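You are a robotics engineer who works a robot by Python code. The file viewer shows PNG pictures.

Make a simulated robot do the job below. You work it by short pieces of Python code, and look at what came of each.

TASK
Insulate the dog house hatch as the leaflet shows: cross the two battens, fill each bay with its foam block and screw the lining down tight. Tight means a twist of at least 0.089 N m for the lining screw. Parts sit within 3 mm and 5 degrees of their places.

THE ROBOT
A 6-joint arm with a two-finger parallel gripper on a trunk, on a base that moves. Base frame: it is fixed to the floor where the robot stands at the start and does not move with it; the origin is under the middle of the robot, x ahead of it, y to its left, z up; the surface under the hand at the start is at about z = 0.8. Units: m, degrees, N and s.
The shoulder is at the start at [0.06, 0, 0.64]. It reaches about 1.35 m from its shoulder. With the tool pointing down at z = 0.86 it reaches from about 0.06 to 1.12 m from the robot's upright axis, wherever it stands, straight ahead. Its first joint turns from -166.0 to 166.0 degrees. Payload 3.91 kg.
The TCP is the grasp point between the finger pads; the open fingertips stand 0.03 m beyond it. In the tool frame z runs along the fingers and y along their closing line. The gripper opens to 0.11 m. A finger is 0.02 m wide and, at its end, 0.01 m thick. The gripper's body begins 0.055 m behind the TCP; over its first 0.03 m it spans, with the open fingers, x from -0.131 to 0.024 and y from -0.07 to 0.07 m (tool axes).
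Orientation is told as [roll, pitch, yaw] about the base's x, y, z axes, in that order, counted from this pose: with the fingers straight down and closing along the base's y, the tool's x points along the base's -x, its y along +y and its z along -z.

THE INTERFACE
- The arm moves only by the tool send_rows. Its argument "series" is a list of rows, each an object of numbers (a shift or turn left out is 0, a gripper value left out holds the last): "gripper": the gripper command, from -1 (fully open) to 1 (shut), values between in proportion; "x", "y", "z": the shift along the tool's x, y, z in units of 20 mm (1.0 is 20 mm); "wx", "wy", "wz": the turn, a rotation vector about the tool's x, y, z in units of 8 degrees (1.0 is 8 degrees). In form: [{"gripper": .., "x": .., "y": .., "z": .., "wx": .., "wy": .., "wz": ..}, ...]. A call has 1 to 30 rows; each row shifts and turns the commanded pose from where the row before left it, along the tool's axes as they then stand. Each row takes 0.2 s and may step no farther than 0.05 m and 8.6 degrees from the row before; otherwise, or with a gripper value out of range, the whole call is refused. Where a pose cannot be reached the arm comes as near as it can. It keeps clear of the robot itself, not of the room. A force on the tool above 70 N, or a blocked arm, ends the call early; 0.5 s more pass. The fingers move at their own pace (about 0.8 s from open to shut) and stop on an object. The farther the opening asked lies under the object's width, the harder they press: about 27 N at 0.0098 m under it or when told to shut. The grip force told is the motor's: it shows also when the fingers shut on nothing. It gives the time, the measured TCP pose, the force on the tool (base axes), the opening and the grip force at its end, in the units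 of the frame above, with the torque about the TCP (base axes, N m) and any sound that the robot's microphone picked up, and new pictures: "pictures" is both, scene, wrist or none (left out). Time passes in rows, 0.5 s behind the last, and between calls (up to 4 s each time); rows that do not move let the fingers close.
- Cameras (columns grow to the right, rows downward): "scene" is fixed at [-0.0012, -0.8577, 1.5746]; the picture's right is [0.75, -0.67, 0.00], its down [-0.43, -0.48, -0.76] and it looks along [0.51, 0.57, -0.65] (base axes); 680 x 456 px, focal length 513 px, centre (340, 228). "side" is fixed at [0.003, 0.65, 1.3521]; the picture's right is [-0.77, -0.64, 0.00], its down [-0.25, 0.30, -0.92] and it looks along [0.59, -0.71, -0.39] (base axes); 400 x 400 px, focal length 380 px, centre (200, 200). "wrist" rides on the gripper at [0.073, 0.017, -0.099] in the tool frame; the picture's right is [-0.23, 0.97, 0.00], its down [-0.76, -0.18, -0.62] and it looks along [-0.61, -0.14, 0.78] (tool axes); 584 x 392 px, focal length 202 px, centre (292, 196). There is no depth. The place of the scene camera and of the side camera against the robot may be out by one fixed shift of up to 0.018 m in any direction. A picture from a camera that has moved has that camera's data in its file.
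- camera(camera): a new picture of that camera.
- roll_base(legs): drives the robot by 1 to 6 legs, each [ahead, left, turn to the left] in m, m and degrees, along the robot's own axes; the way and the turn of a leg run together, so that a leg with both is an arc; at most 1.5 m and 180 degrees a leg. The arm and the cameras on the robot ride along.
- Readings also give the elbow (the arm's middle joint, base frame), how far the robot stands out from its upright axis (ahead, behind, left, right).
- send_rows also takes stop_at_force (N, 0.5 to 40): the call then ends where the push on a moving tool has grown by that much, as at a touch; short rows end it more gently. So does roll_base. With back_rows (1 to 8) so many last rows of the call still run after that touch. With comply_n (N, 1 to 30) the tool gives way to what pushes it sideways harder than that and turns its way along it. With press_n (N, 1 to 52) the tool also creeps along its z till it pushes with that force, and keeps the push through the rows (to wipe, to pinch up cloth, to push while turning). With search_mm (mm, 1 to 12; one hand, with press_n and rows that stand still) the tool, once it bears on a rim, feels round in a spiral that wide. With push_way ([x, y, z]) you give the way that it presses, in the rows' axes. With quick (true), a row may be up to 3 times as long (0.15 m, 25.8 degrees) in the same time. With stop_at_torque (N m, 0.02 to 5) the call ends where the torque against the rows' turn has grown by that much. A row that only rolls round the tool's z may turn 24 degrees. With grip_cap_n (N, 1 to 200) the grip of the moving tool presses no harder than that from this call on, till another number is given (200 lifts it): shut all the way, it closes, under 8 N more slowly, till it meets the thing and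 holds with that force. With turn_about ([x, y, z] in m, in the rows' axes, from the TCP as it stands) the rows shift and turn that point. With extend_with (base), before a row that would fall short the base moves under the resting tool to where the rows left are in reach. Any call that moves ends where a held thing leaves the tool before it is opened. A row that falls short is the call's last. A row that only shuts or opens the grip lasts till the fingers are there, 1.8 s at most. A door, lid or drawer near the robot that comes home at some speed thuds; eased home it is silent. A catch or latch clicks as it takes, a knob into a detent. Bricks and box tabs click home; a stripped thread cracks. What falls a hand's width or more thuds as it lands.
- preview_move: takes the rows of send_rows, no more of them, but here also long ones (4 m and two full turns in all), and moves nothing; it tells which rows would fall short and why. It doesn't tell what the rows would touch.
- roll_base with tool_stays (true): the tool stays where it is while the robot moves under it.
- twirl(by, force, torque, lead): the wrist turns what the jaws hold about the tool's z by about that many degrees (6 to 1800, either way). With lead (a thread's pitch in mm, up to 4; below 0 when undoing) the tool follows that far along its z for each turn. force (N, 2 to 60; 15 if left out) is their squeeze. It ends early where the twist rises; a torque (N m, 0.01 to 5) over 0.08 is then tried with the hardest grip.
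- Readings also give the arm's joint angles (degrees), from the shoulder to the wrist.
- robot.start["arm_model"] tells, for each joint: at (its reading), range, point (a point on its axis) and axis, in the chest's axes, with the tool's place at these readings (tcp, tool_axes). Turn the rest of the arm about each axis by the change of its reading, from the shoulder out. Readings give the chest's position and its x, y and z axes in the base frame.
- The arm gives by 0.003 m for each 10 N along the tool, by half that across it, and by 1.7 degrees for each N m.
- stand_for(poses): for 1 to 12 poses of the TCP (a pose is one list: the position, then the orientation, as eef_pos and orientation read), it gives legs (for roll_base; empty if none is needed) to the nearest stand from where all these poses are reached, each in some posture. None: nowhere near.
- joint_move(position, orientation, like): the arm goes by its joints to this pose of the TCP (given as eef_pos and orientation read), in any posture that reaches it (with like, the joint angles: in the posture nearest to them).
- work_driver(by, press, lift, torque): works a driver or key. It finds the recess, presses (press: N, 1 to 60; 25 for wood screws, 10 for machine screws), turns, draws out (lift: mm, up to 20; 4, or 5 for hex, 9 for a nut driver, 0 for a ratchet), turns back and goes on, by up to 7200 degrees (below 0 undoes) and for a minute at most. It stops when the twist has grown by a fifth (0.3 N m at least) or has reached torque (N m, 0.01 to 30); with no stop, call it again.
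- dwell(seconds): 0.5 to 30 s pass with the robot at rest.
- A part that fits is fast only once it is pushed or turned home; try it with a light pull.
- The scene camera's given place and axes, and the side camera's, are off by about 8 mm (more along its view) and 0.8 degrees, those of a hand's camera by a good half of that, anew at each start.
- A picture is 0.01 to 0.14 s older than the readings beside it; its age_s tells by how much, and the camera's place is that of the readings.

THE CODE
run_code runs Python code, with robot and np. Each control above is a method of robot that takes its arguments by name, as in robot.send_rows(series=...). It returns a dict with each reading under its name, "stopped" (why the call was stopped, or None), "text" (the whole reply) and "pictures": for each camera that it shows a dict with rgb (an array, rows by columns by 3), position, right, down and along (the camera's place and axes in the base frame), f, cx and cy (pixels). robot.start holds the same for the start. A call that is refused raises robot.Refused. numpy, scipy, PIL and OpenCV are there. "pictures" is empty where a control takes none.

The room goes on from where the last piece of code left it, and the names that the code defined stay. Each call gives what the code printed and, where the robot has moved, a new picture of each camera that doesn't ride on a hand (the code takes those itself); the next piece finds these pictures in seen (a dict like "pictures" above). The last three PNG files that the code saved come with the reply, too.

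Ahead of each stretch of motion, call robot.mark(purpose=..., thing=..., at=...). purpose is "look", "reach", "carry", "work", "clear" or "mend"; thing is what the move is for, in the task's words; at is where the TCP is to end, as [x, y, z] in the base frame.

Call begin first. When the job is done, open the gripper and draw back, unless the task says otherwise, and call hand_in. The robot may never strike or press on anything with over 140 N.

Request:
begin()

```text
The code runs in /workdir/runs/start0.
time: 0.0
eef_pos: [0.5792, -0.0428, 1.0926]
orientation: [0.0, 0.0, 0.0]
ft_force: [-0.3, -0.1, 0.6]
wrist_torque: [-0.02, 0.0, 0.0]
gripper_width: 0.1098
finger_force: 0.0
joint angles: [4.7, -7.2, 0.0, 95.1, -0.1, 91.9, -4.6]
elbow: [0.0325, 0.0025, 1.2329]
robot x, y, heading: [0.0003, -0.0012, -0.1]
stands out: [0.712, 0.305, 0.305, 0.305]
chest position: [0.0614, -0.0002, 0.6399]
chest axes: [[1.0, 0.0, -0.0024], [0.0, 1.0, 0.0001], [0.0024, -0.0001, 1.0]]
at 0 s; pictures: scene, side
```

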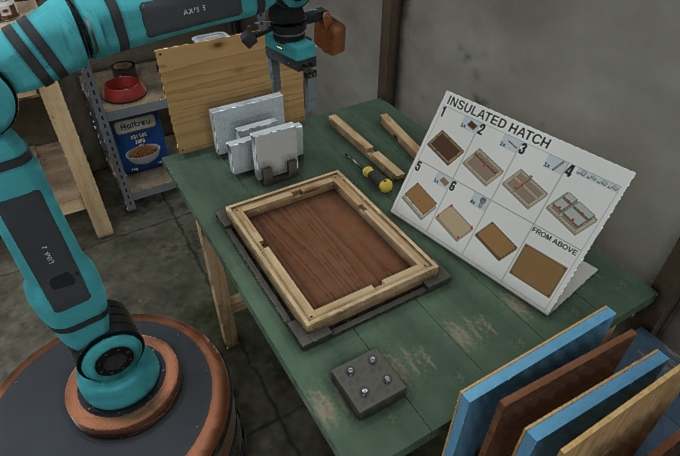

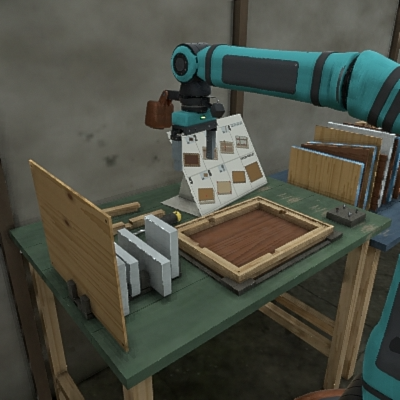

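```python
from PIL import Image
import cv2, os
print(robot.start.keys())
print({k:v for k,v in robot.start.items() if k not in('pictures',)})
w=robot.camera(camera='wrist')
print(w.keys())
for k,p in list(robot.start['pictures'].items())+list(w['pictures'].items()):
    print(k,{a:b for a,b in p.items() if a!='rgb'})
def up(rgb,box,s,name):
    im=Image.fromarray(rgb).crop(box); im=im.resize((int(im.width*s),int(im.height*s)),Image.LANCZOS); im.save(name)
S=robot.start['pictures']['scene']; D=robot.start['pictures']['side']; W0=w['pictures']['wrist']
up(S['rgb'],(380,80,650,320),4.5,'a.png')
up(W0['rgb'],(0,0,584,392),2,'b.png')
up(S['rgb'],(140,20,460,360),3.5,'c.png')
```

```text
dict_keys(['stopped', 'text', 'time', 'eef_pos', 'orientation', 'ft_force', 'wrist_torque', 'gripper_width', 'finger_force', 'joint angles', 'elbow', 'robot x, y, heading', 'stands out', 'chest position', 'chest axes', 'pictures', 'arm_model'])
{'stopped': None, 'text': 'time: 0.0\neef_pos: [0.5792, -0.0428, 1.0926]\norientation: [0.0, 0.0, 0.0]\nft_force: [-0.3, -0.1, 0.6]\nwrist_torque: [-0.02, 0.0, 0.0]\ngripper_width: 0.1098\nfinger_force: 0.0\njoint angles: [4.7, -7.2, 0.0, 95.1, -0.1, 91.9, -4.6]\nelbow: [0.0325, 0.0025, 1.2329]\nrobot x, y, heading: [0.0003, -0.0012, -0.1]\nstands out: [0.712, 0.305, 0.305, 0.305]\nchest position: [0.0614, -0.0002, 0.6399]\nchest axes: [[1.0, 0.0, -0.0024], [0.0, 1.0, 0.0001], [0.0024, -0.0001, 1.0]]', 'time': 0.0, 'eef_pos': [0.5792, -0.0428, 1.0926], 'orientation': [0.0, 0.0, 0.0], 'ft_force': [-0.3, -0.1, 0.6], 'wrist_torque': [-0.02, 0.0, 0.0], 'gripper_width': 0.1098, 'finger_force': 0.0, 'joint angles': [4.7, -7.2, 0.0, 95.1, -0.1, 91.9, -4.6], 'elbow': [0.0325, 0.0025, 1.2329], 'robot x, y, heading': [0.0003, -0.0012, -0.1], 'stands out': [0.712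, 0.305, 0.305, 0.305], 'chest position': [0.0614, -0.0002, 0.6399], 'chest axes': [[1.0, 0.0, -0.0024], [0.0, 1.0, 0.0001], [0.0024, -0.0001, 1.0]], 'arm_model': {'at': [4.67, -7.17, 0.0, 95.14, -0.06, 91.86, -4.63], 'range': [[-164.0, 164.0], [-84.0, 118.0], [0.0, 0.0], [2.0, 147.0], [-164.0, 164.0], [-115.0, 115.0], [-172.0, 172.0]], 'point': [[-0.0012, 0.0001, -0.1493], [-0.0015, 0.0001, 0.0007], [-0.0241, 0.0019, 0.1771], [-0.031, 0.0024, 0.5945], [0.1417, -0.0117, 0.6474], [0.5123, -0.042, 0.6614], [0.5126, -0.0421, 0.5914]], 'axis': [[0.0024, -0.0001, -1.0], [0.0814, 0.9967, 0.0001], [0.0, 0.0, 0.0], [0.0814, 0.9967, 0.0001], [0.996, -0.0814, 0.0378], [0.0815, 0.9967, -0.0009], [0.0053, -0.0014, -1.0]], 'slides': [False, False, False, False, False, False, False], 'tcp': [0.5133, -0.0422, 0.4564], 'tool_axes': [[-1.0, 0.0007, -0.0053], [0.0007, 1.0, -0.0014], [0.0053, -0.0014, -1.0]]}}
dict_keys(['stopped', 'text', 'taken', 'pictures'])
scene {'position': array([-1.2000e-03, -8.5770e-01,  1.5746e+00]), 'right': array([ 0.7461, -0.6659,  0.    ]), 'down': array([-0.4307, -0.4826, -0.7627]), 'along': array([ 0.5078,  0.569 , -0.6468]), 'f': 512.7, 'cx': 340.0, 'cy': 228.0, 'age_s': 0.064}
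wrist {'position': array([ 0.5041, -0.0252,  1.1917]), 'right': array([ 0.229 ,  0.9734, -0.0031]), 'down': array([ 0.7607, -0.1769,  0.6246]), 'along': array([ 0.6075, -0.1453, -0.781 ]), 'f': 201.9, 'cx': 292.0, 'cy': 196.0, 'age_s': 0.046}
side {'position': array([0.003 , 0.65  , 1.3521]), 'right': array([-0.7685, -0.6399,  0.    ]), 'down': array([-0.2508,  0.3012, -0.92  ]), 'along': array([ 0.5887, -0.707 , -0.392 ]), 'f': 379.5, 'cx': 200.0, 'cy': 200.0, 'age_s': 0.082}
wrist {'position': array([ 0.5041, -0.0252,  1.1917]), 'right': array([ 0.229 ,  0.9734, -0.0031]), 'down': array([ 0.7607, -0.1769,  0.6246]), 'along': array([ 0.6075, -0.1453, -0.781 ]), 'f': 201.9, 'cx': 292.0, 'cy': 196.0, 'age_s': 0.046}
at 0 s; pictures: a.png, b.png, c.png
```

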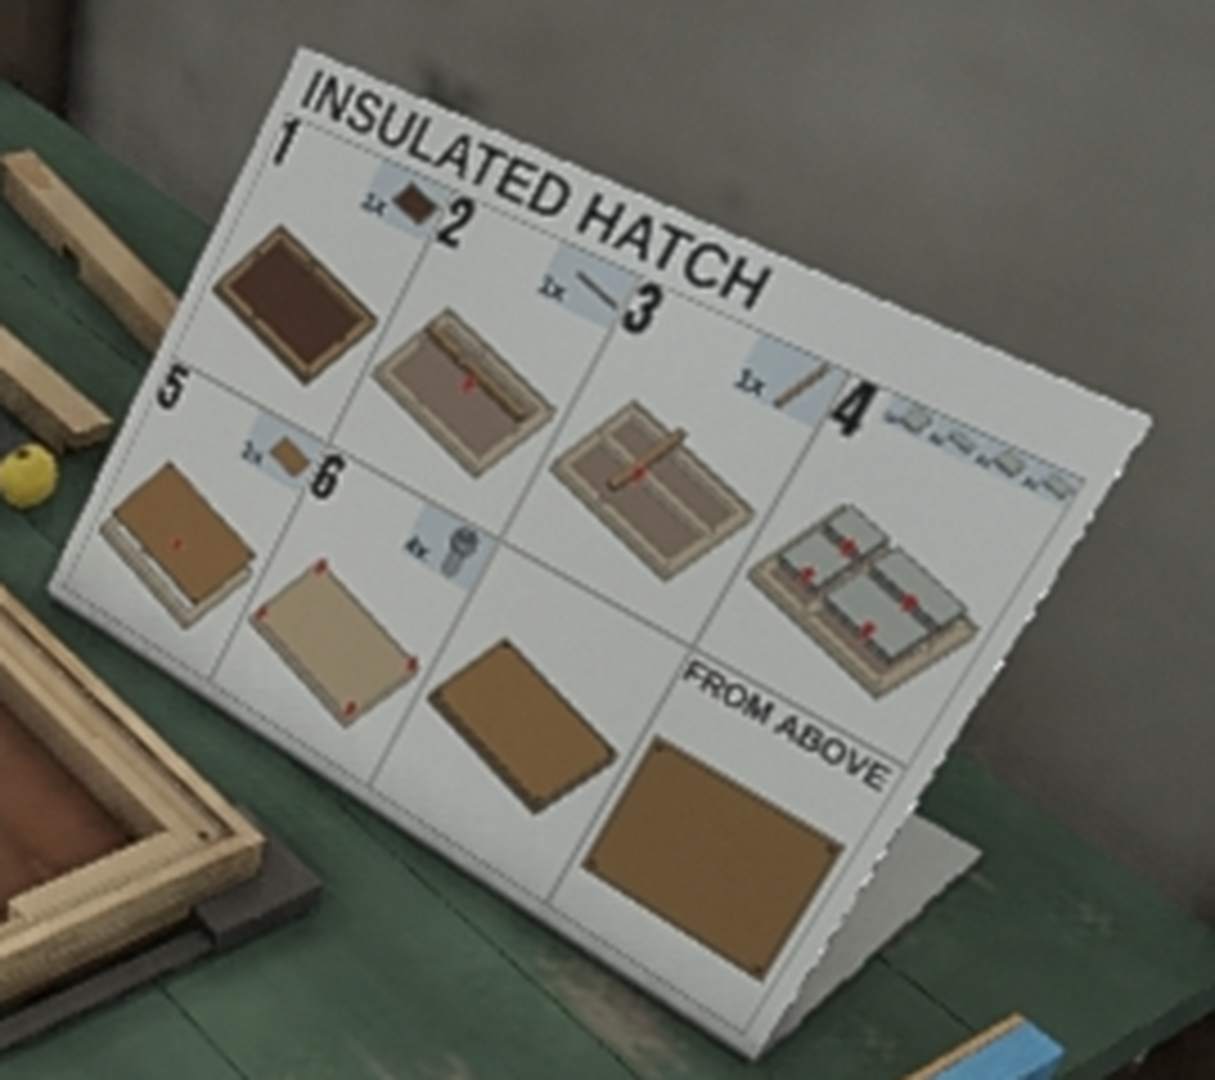

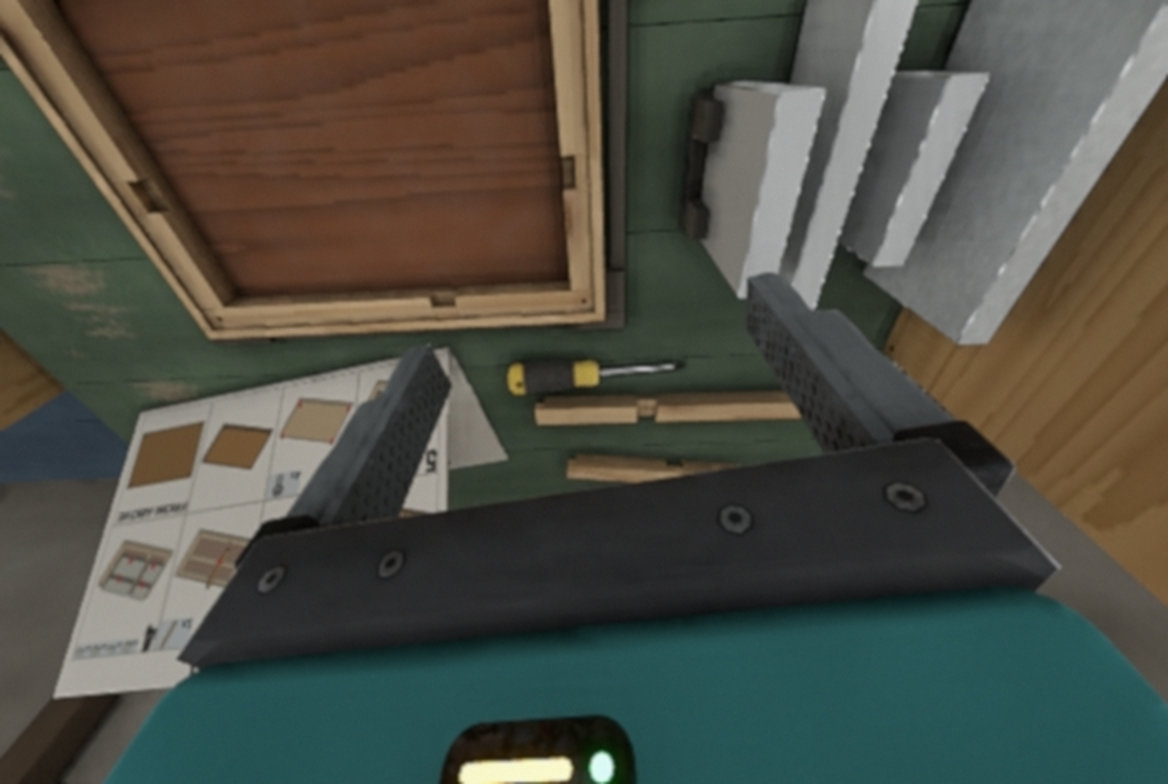

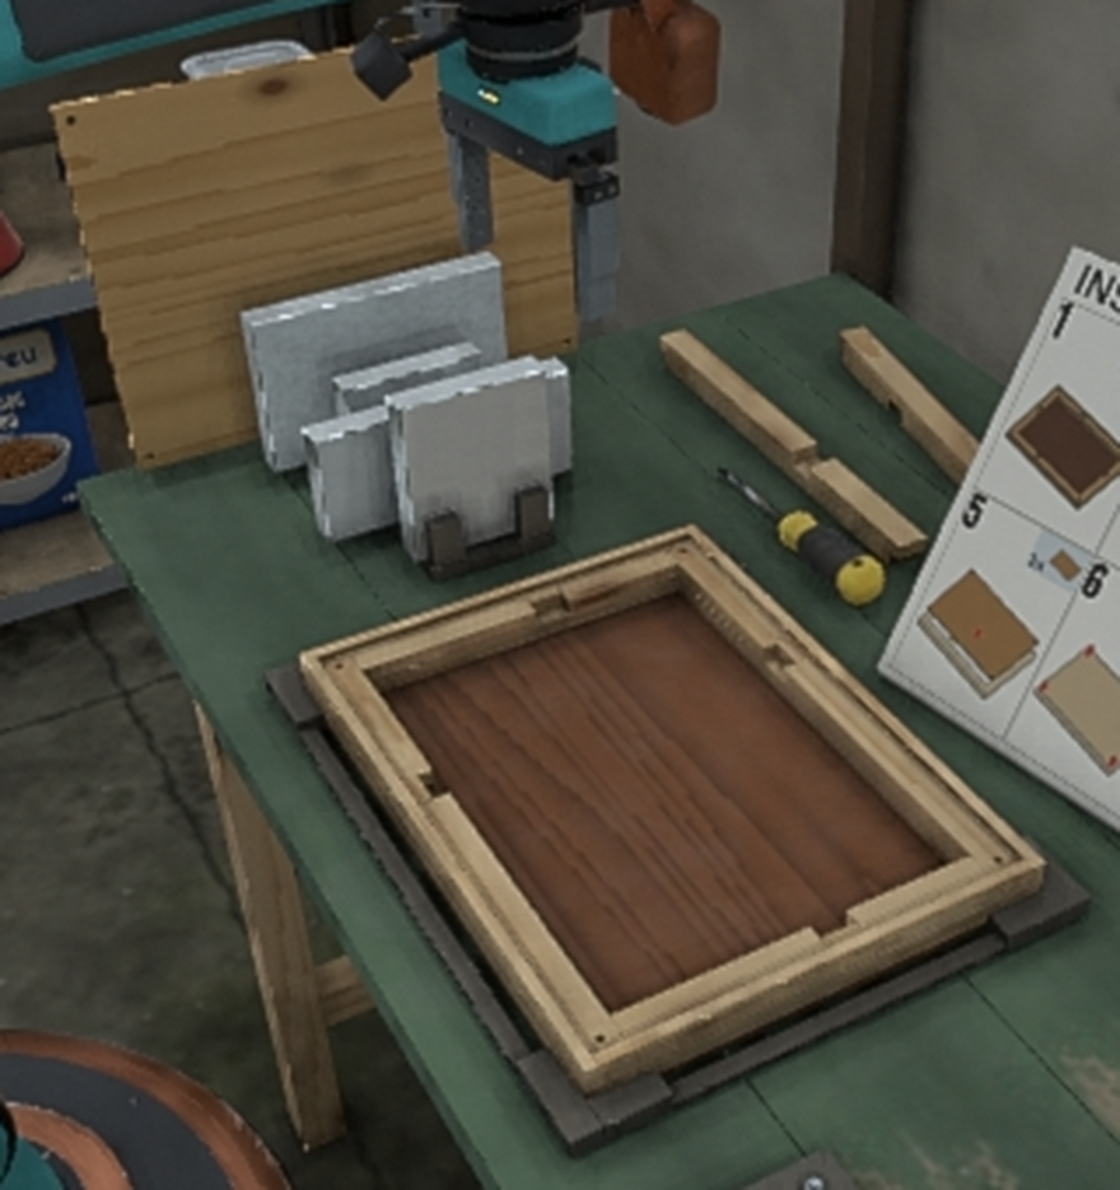

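```python
def grab(cam,n=8):
    ps=[robot.camera(camera=cam)['pictures'][cam] for i in range(n)]
    p=dict(ps[-1]); p['rgb']=np.clip(np.mean([q['rgb'].astype(float) for q in ps],0),0,255).astype(np.uint8)
    p['sd']=np.std([q['rgb'].astype(float) for q in ps],0).mean()
    return p
S=grab('scene'); D=grab('side'); W0=grab('wrist')
print(S['sd'],D['sd'],W0['sd'])
from PIL import ImageDraw
def zoom(p,box,s,name,grid=10,pts=None,lines=None,gain=1.0):
    rgb=p['rgb'] if isinstance(p,dict) else p
    rgb=np.clip(rgb.astype(float)*gain,0,255).astype(np.uint8)
    im=Image.fromarray(rgb).crop(box); im=im.resize((int(im.width*s),int(im.height*s)),Image.BICUBIC)
    d=ImageDraw.Draw(im)
    if grid:
        for x in range((box[0]//grid+1)*grid,box[2],grid):
            X=(x-box[0])*s; d.line([(X,0),(X,8)],fill=(255,255,0)); d.text((X+2,8),str(x),fill=(255,255,0))
        for y in range((box[1]//grid+1)*grid,box[3],grid):
            Y=(y-box[1])*s; d.line([(0,Y),(8,Y)],fill=(255,255,0)); d.text((10,Y-5),str(y),fill=(255,255,0))
    if pts is not None:
        for q in pts:
            X=(q[0]-box[0])*s;Y=(q[1]-box[1])*s
            d.line([(X-4,Y),(X+4,Y)],fill=(255,0,0)); d.line([(X,Y-4),(X,Y+4)],fill=(255,0,0))
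    if lines is not None:
        for a,b in lines:
            d.line([((a[0]-box[0])*s,(a[1]-box[1])*s),((b[0]-box[0])*s,(b[1]-box[1])*s)],fill=(0,255,255))
    im.save(name)
zoom(D,(0,100,400,400),3.5,'a.png',grid=20)
zoom(S,(320,335,420,425),11,'b.png',gain=1.3)
zoom(S,(315,100,435,205),10,'c.png',gain=1.3)
```

```text
0.6910985895003485 0.704321047938259 3.1756722249770135
at 0 s; pictures: a.png, b.png, c.png
```

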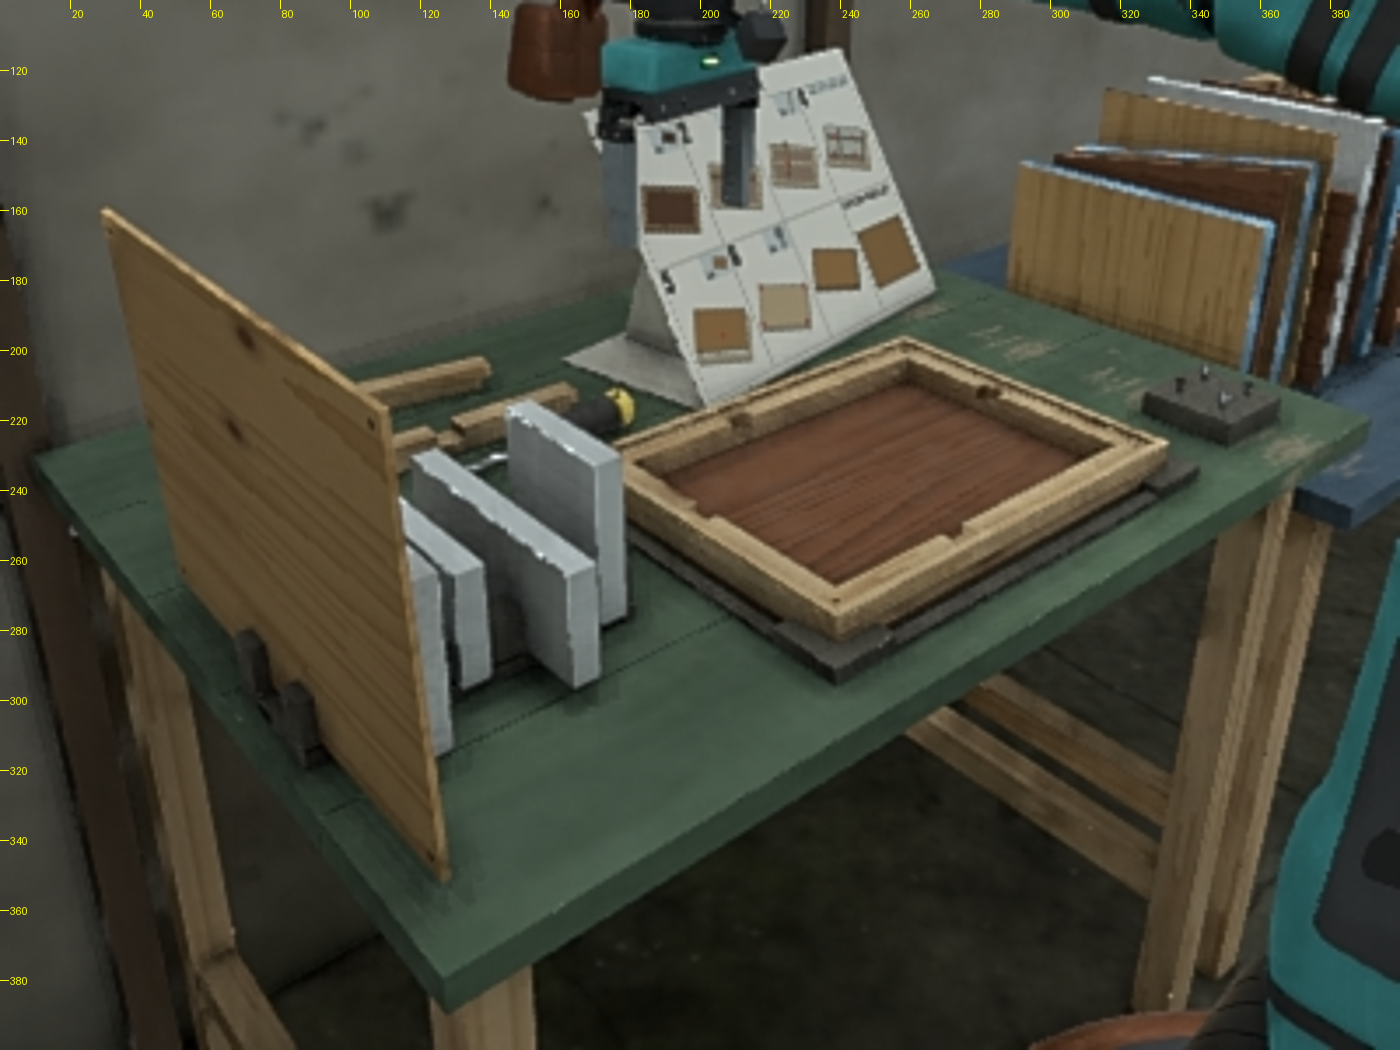

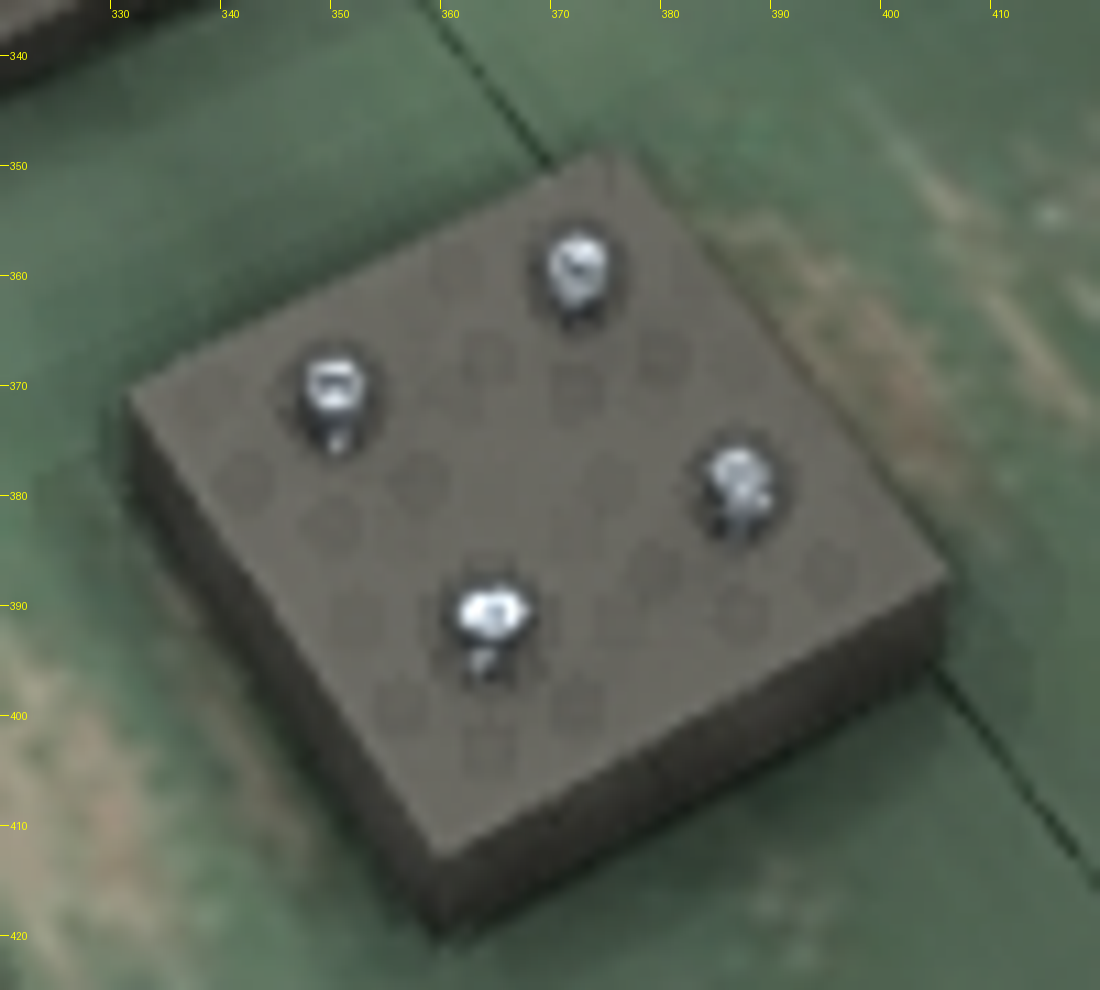

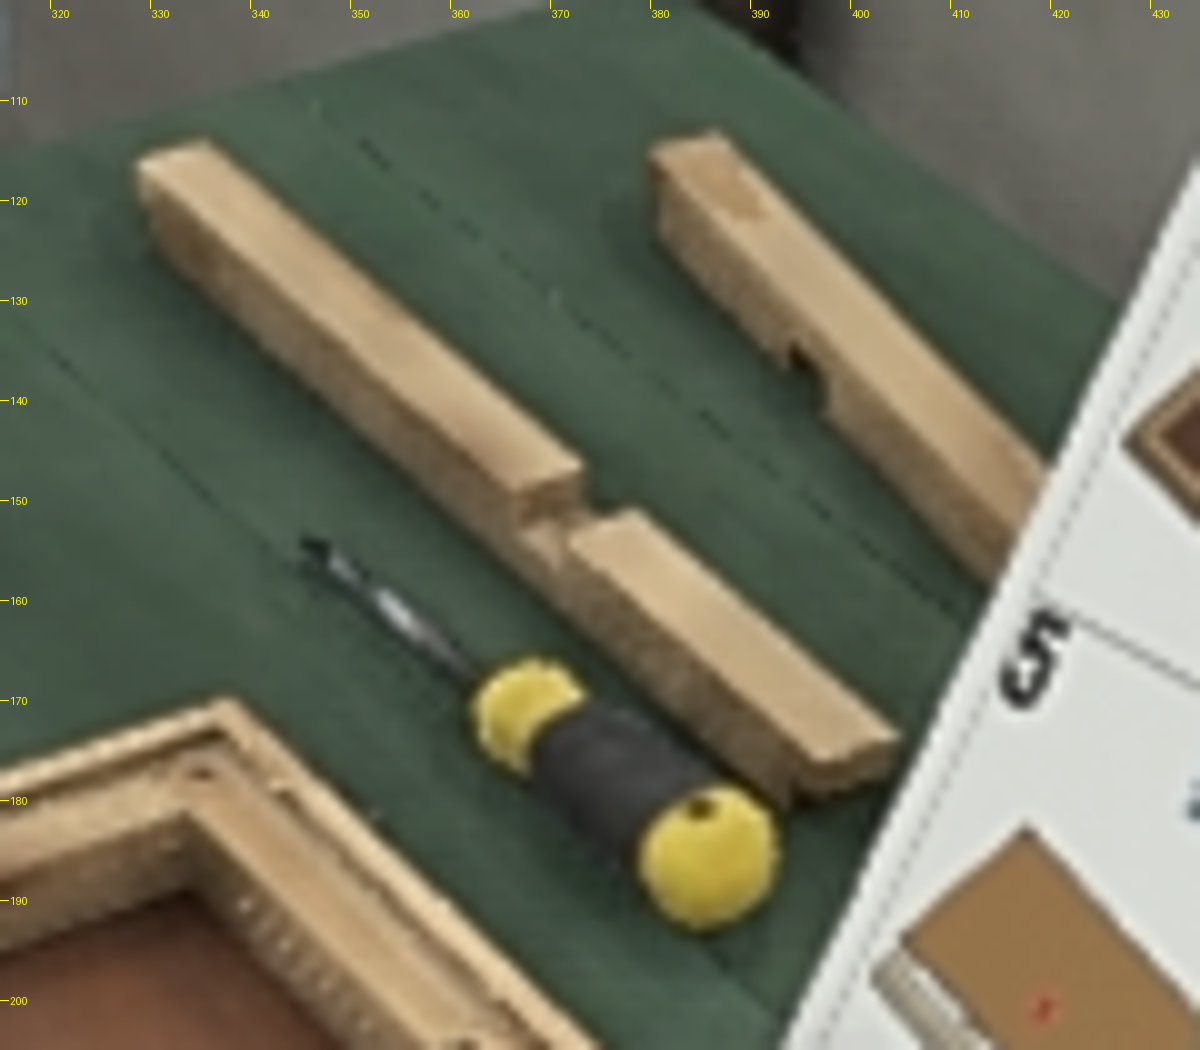

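```python
zoom(S,(210,160,350,280),10,'a.png',gain=1.3)
zoom(S,(270,230,460,355),7.5,'b.png',gain=1.3)
zoom(D,(170,185,350,300),8,'c.png',gain=1.4)
```

```text
at 0 s; pictures: a.png, b.png, c.png
```

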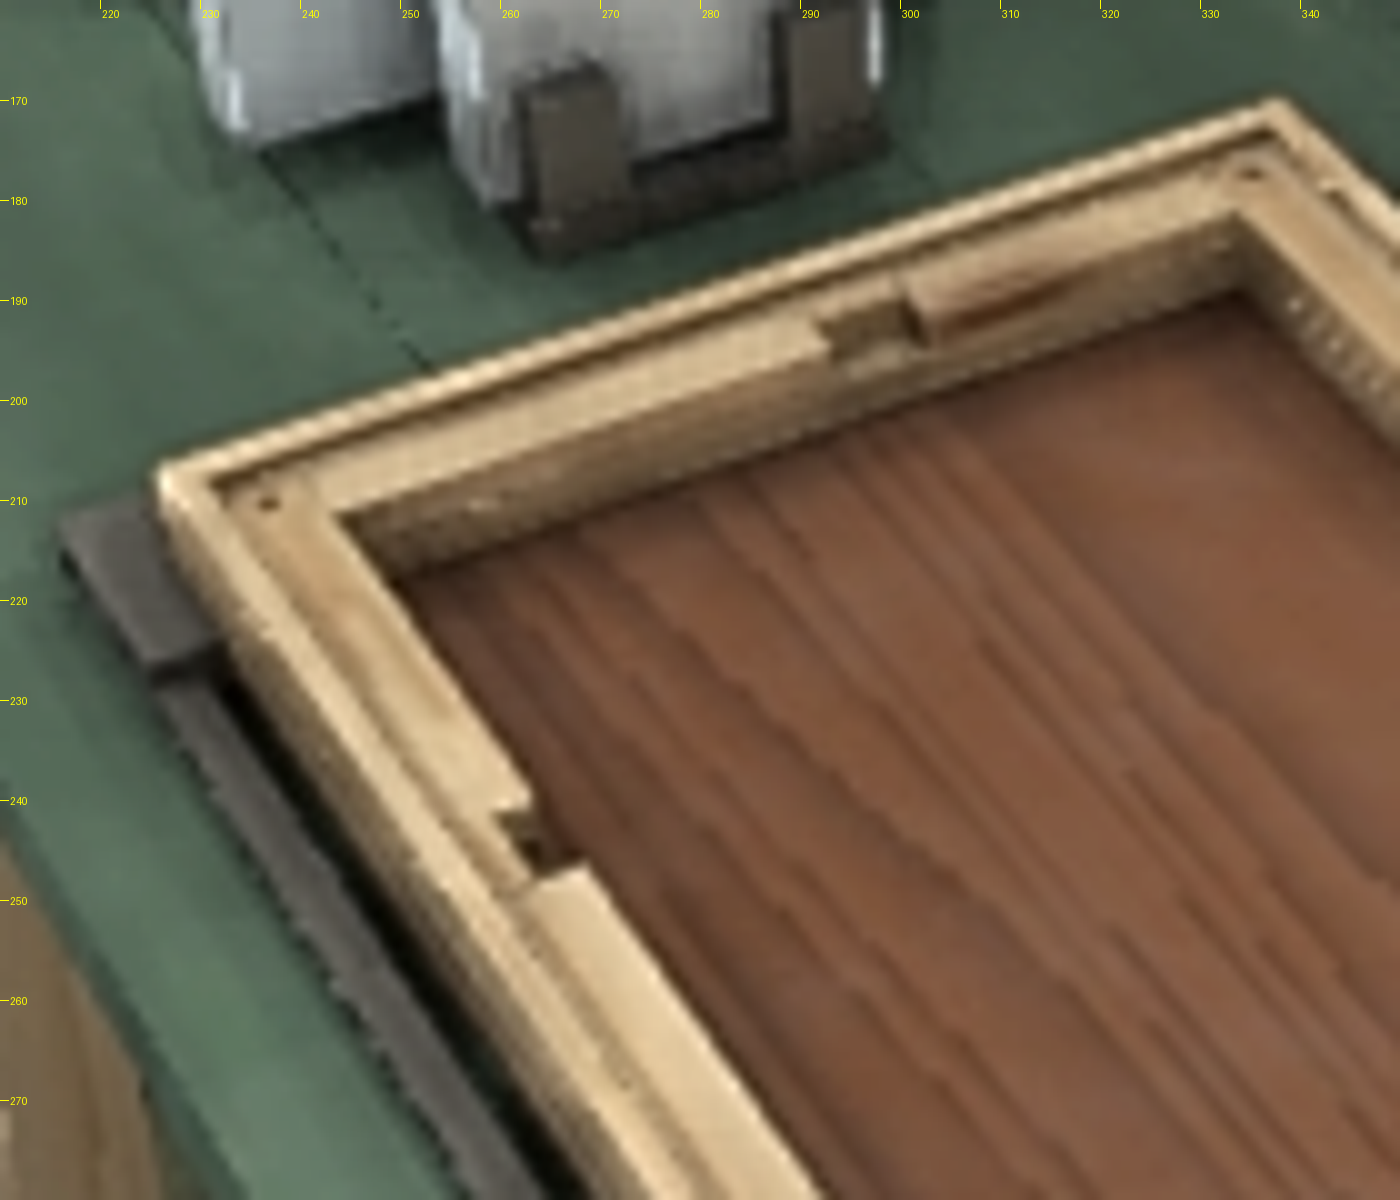

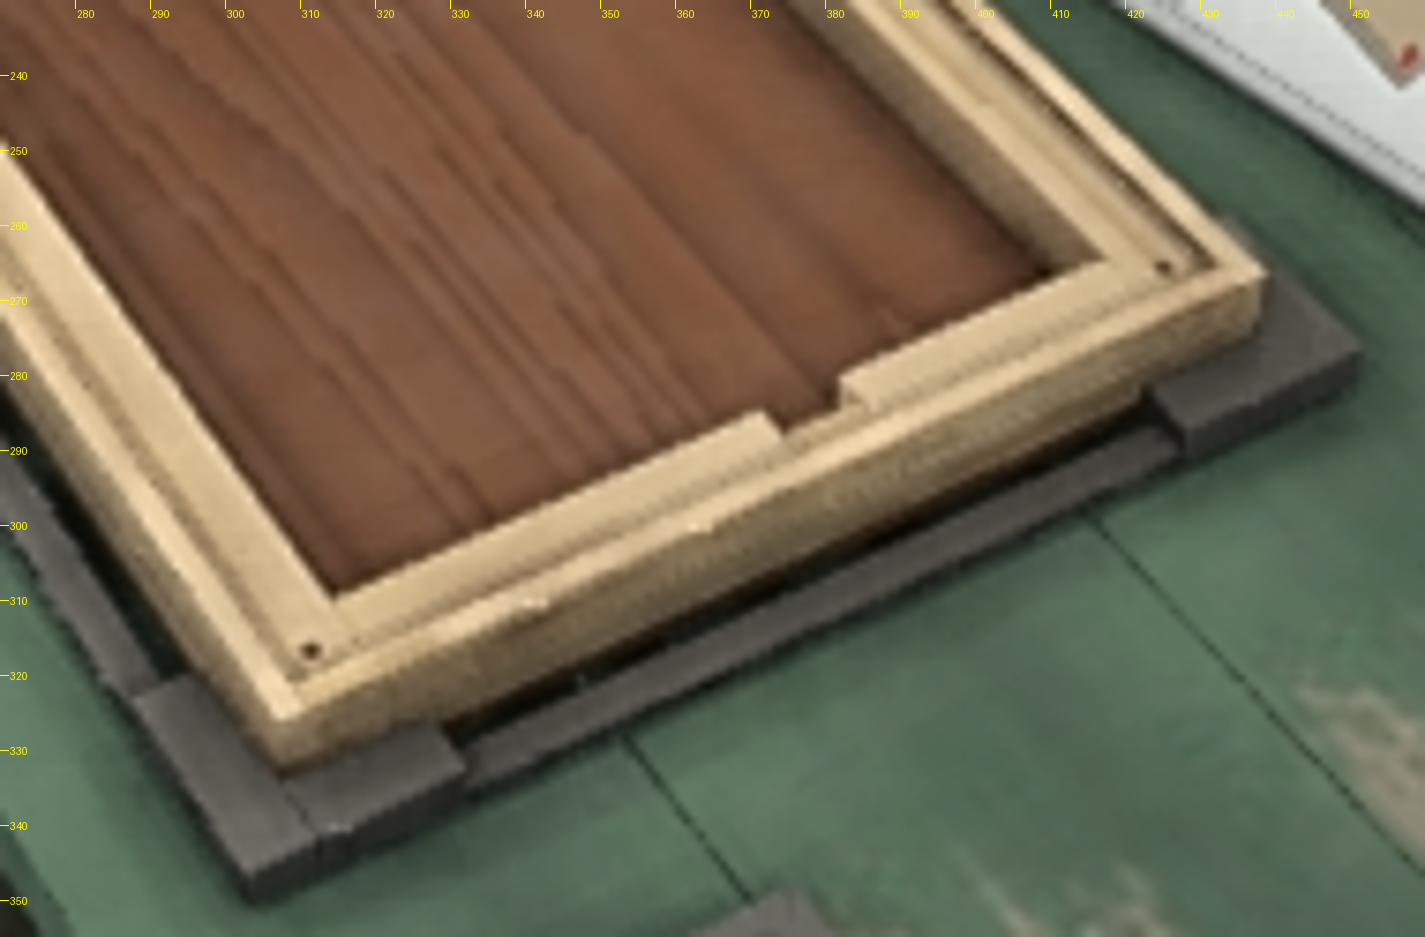

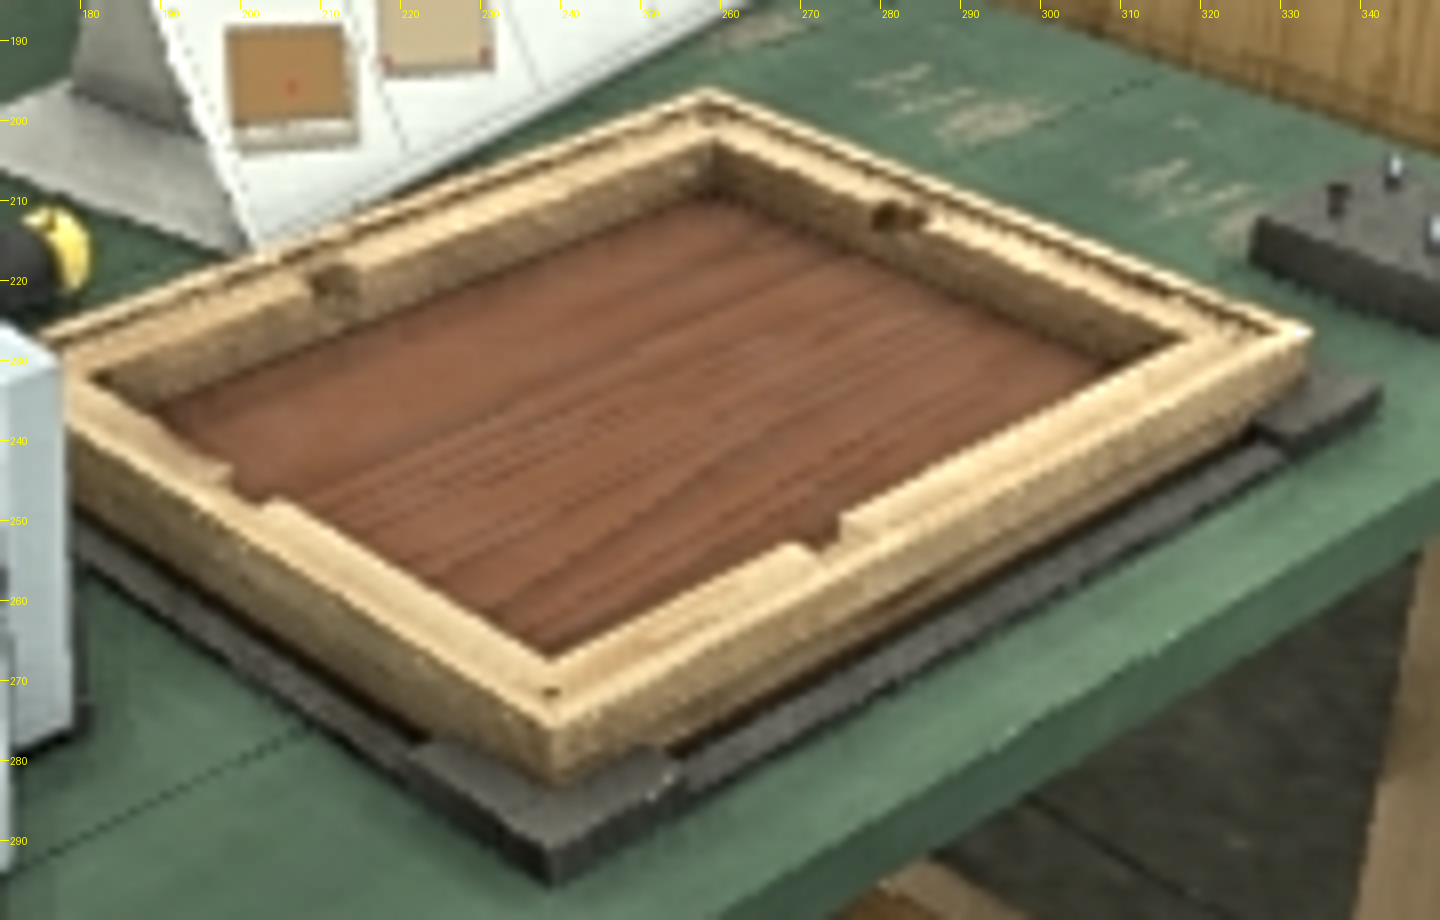

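```python
zoom(W0,(200,60,420,250),6,'a.png',gain=1.3)
zoom(W0,(0,0,200,190),6,'b.png',gain=1.3)
zoom(S,(145,25,325,195),7,'c.png',gain=1.2)
```

```text
at 0 s; pictures: a.png, b.png, c.png
```

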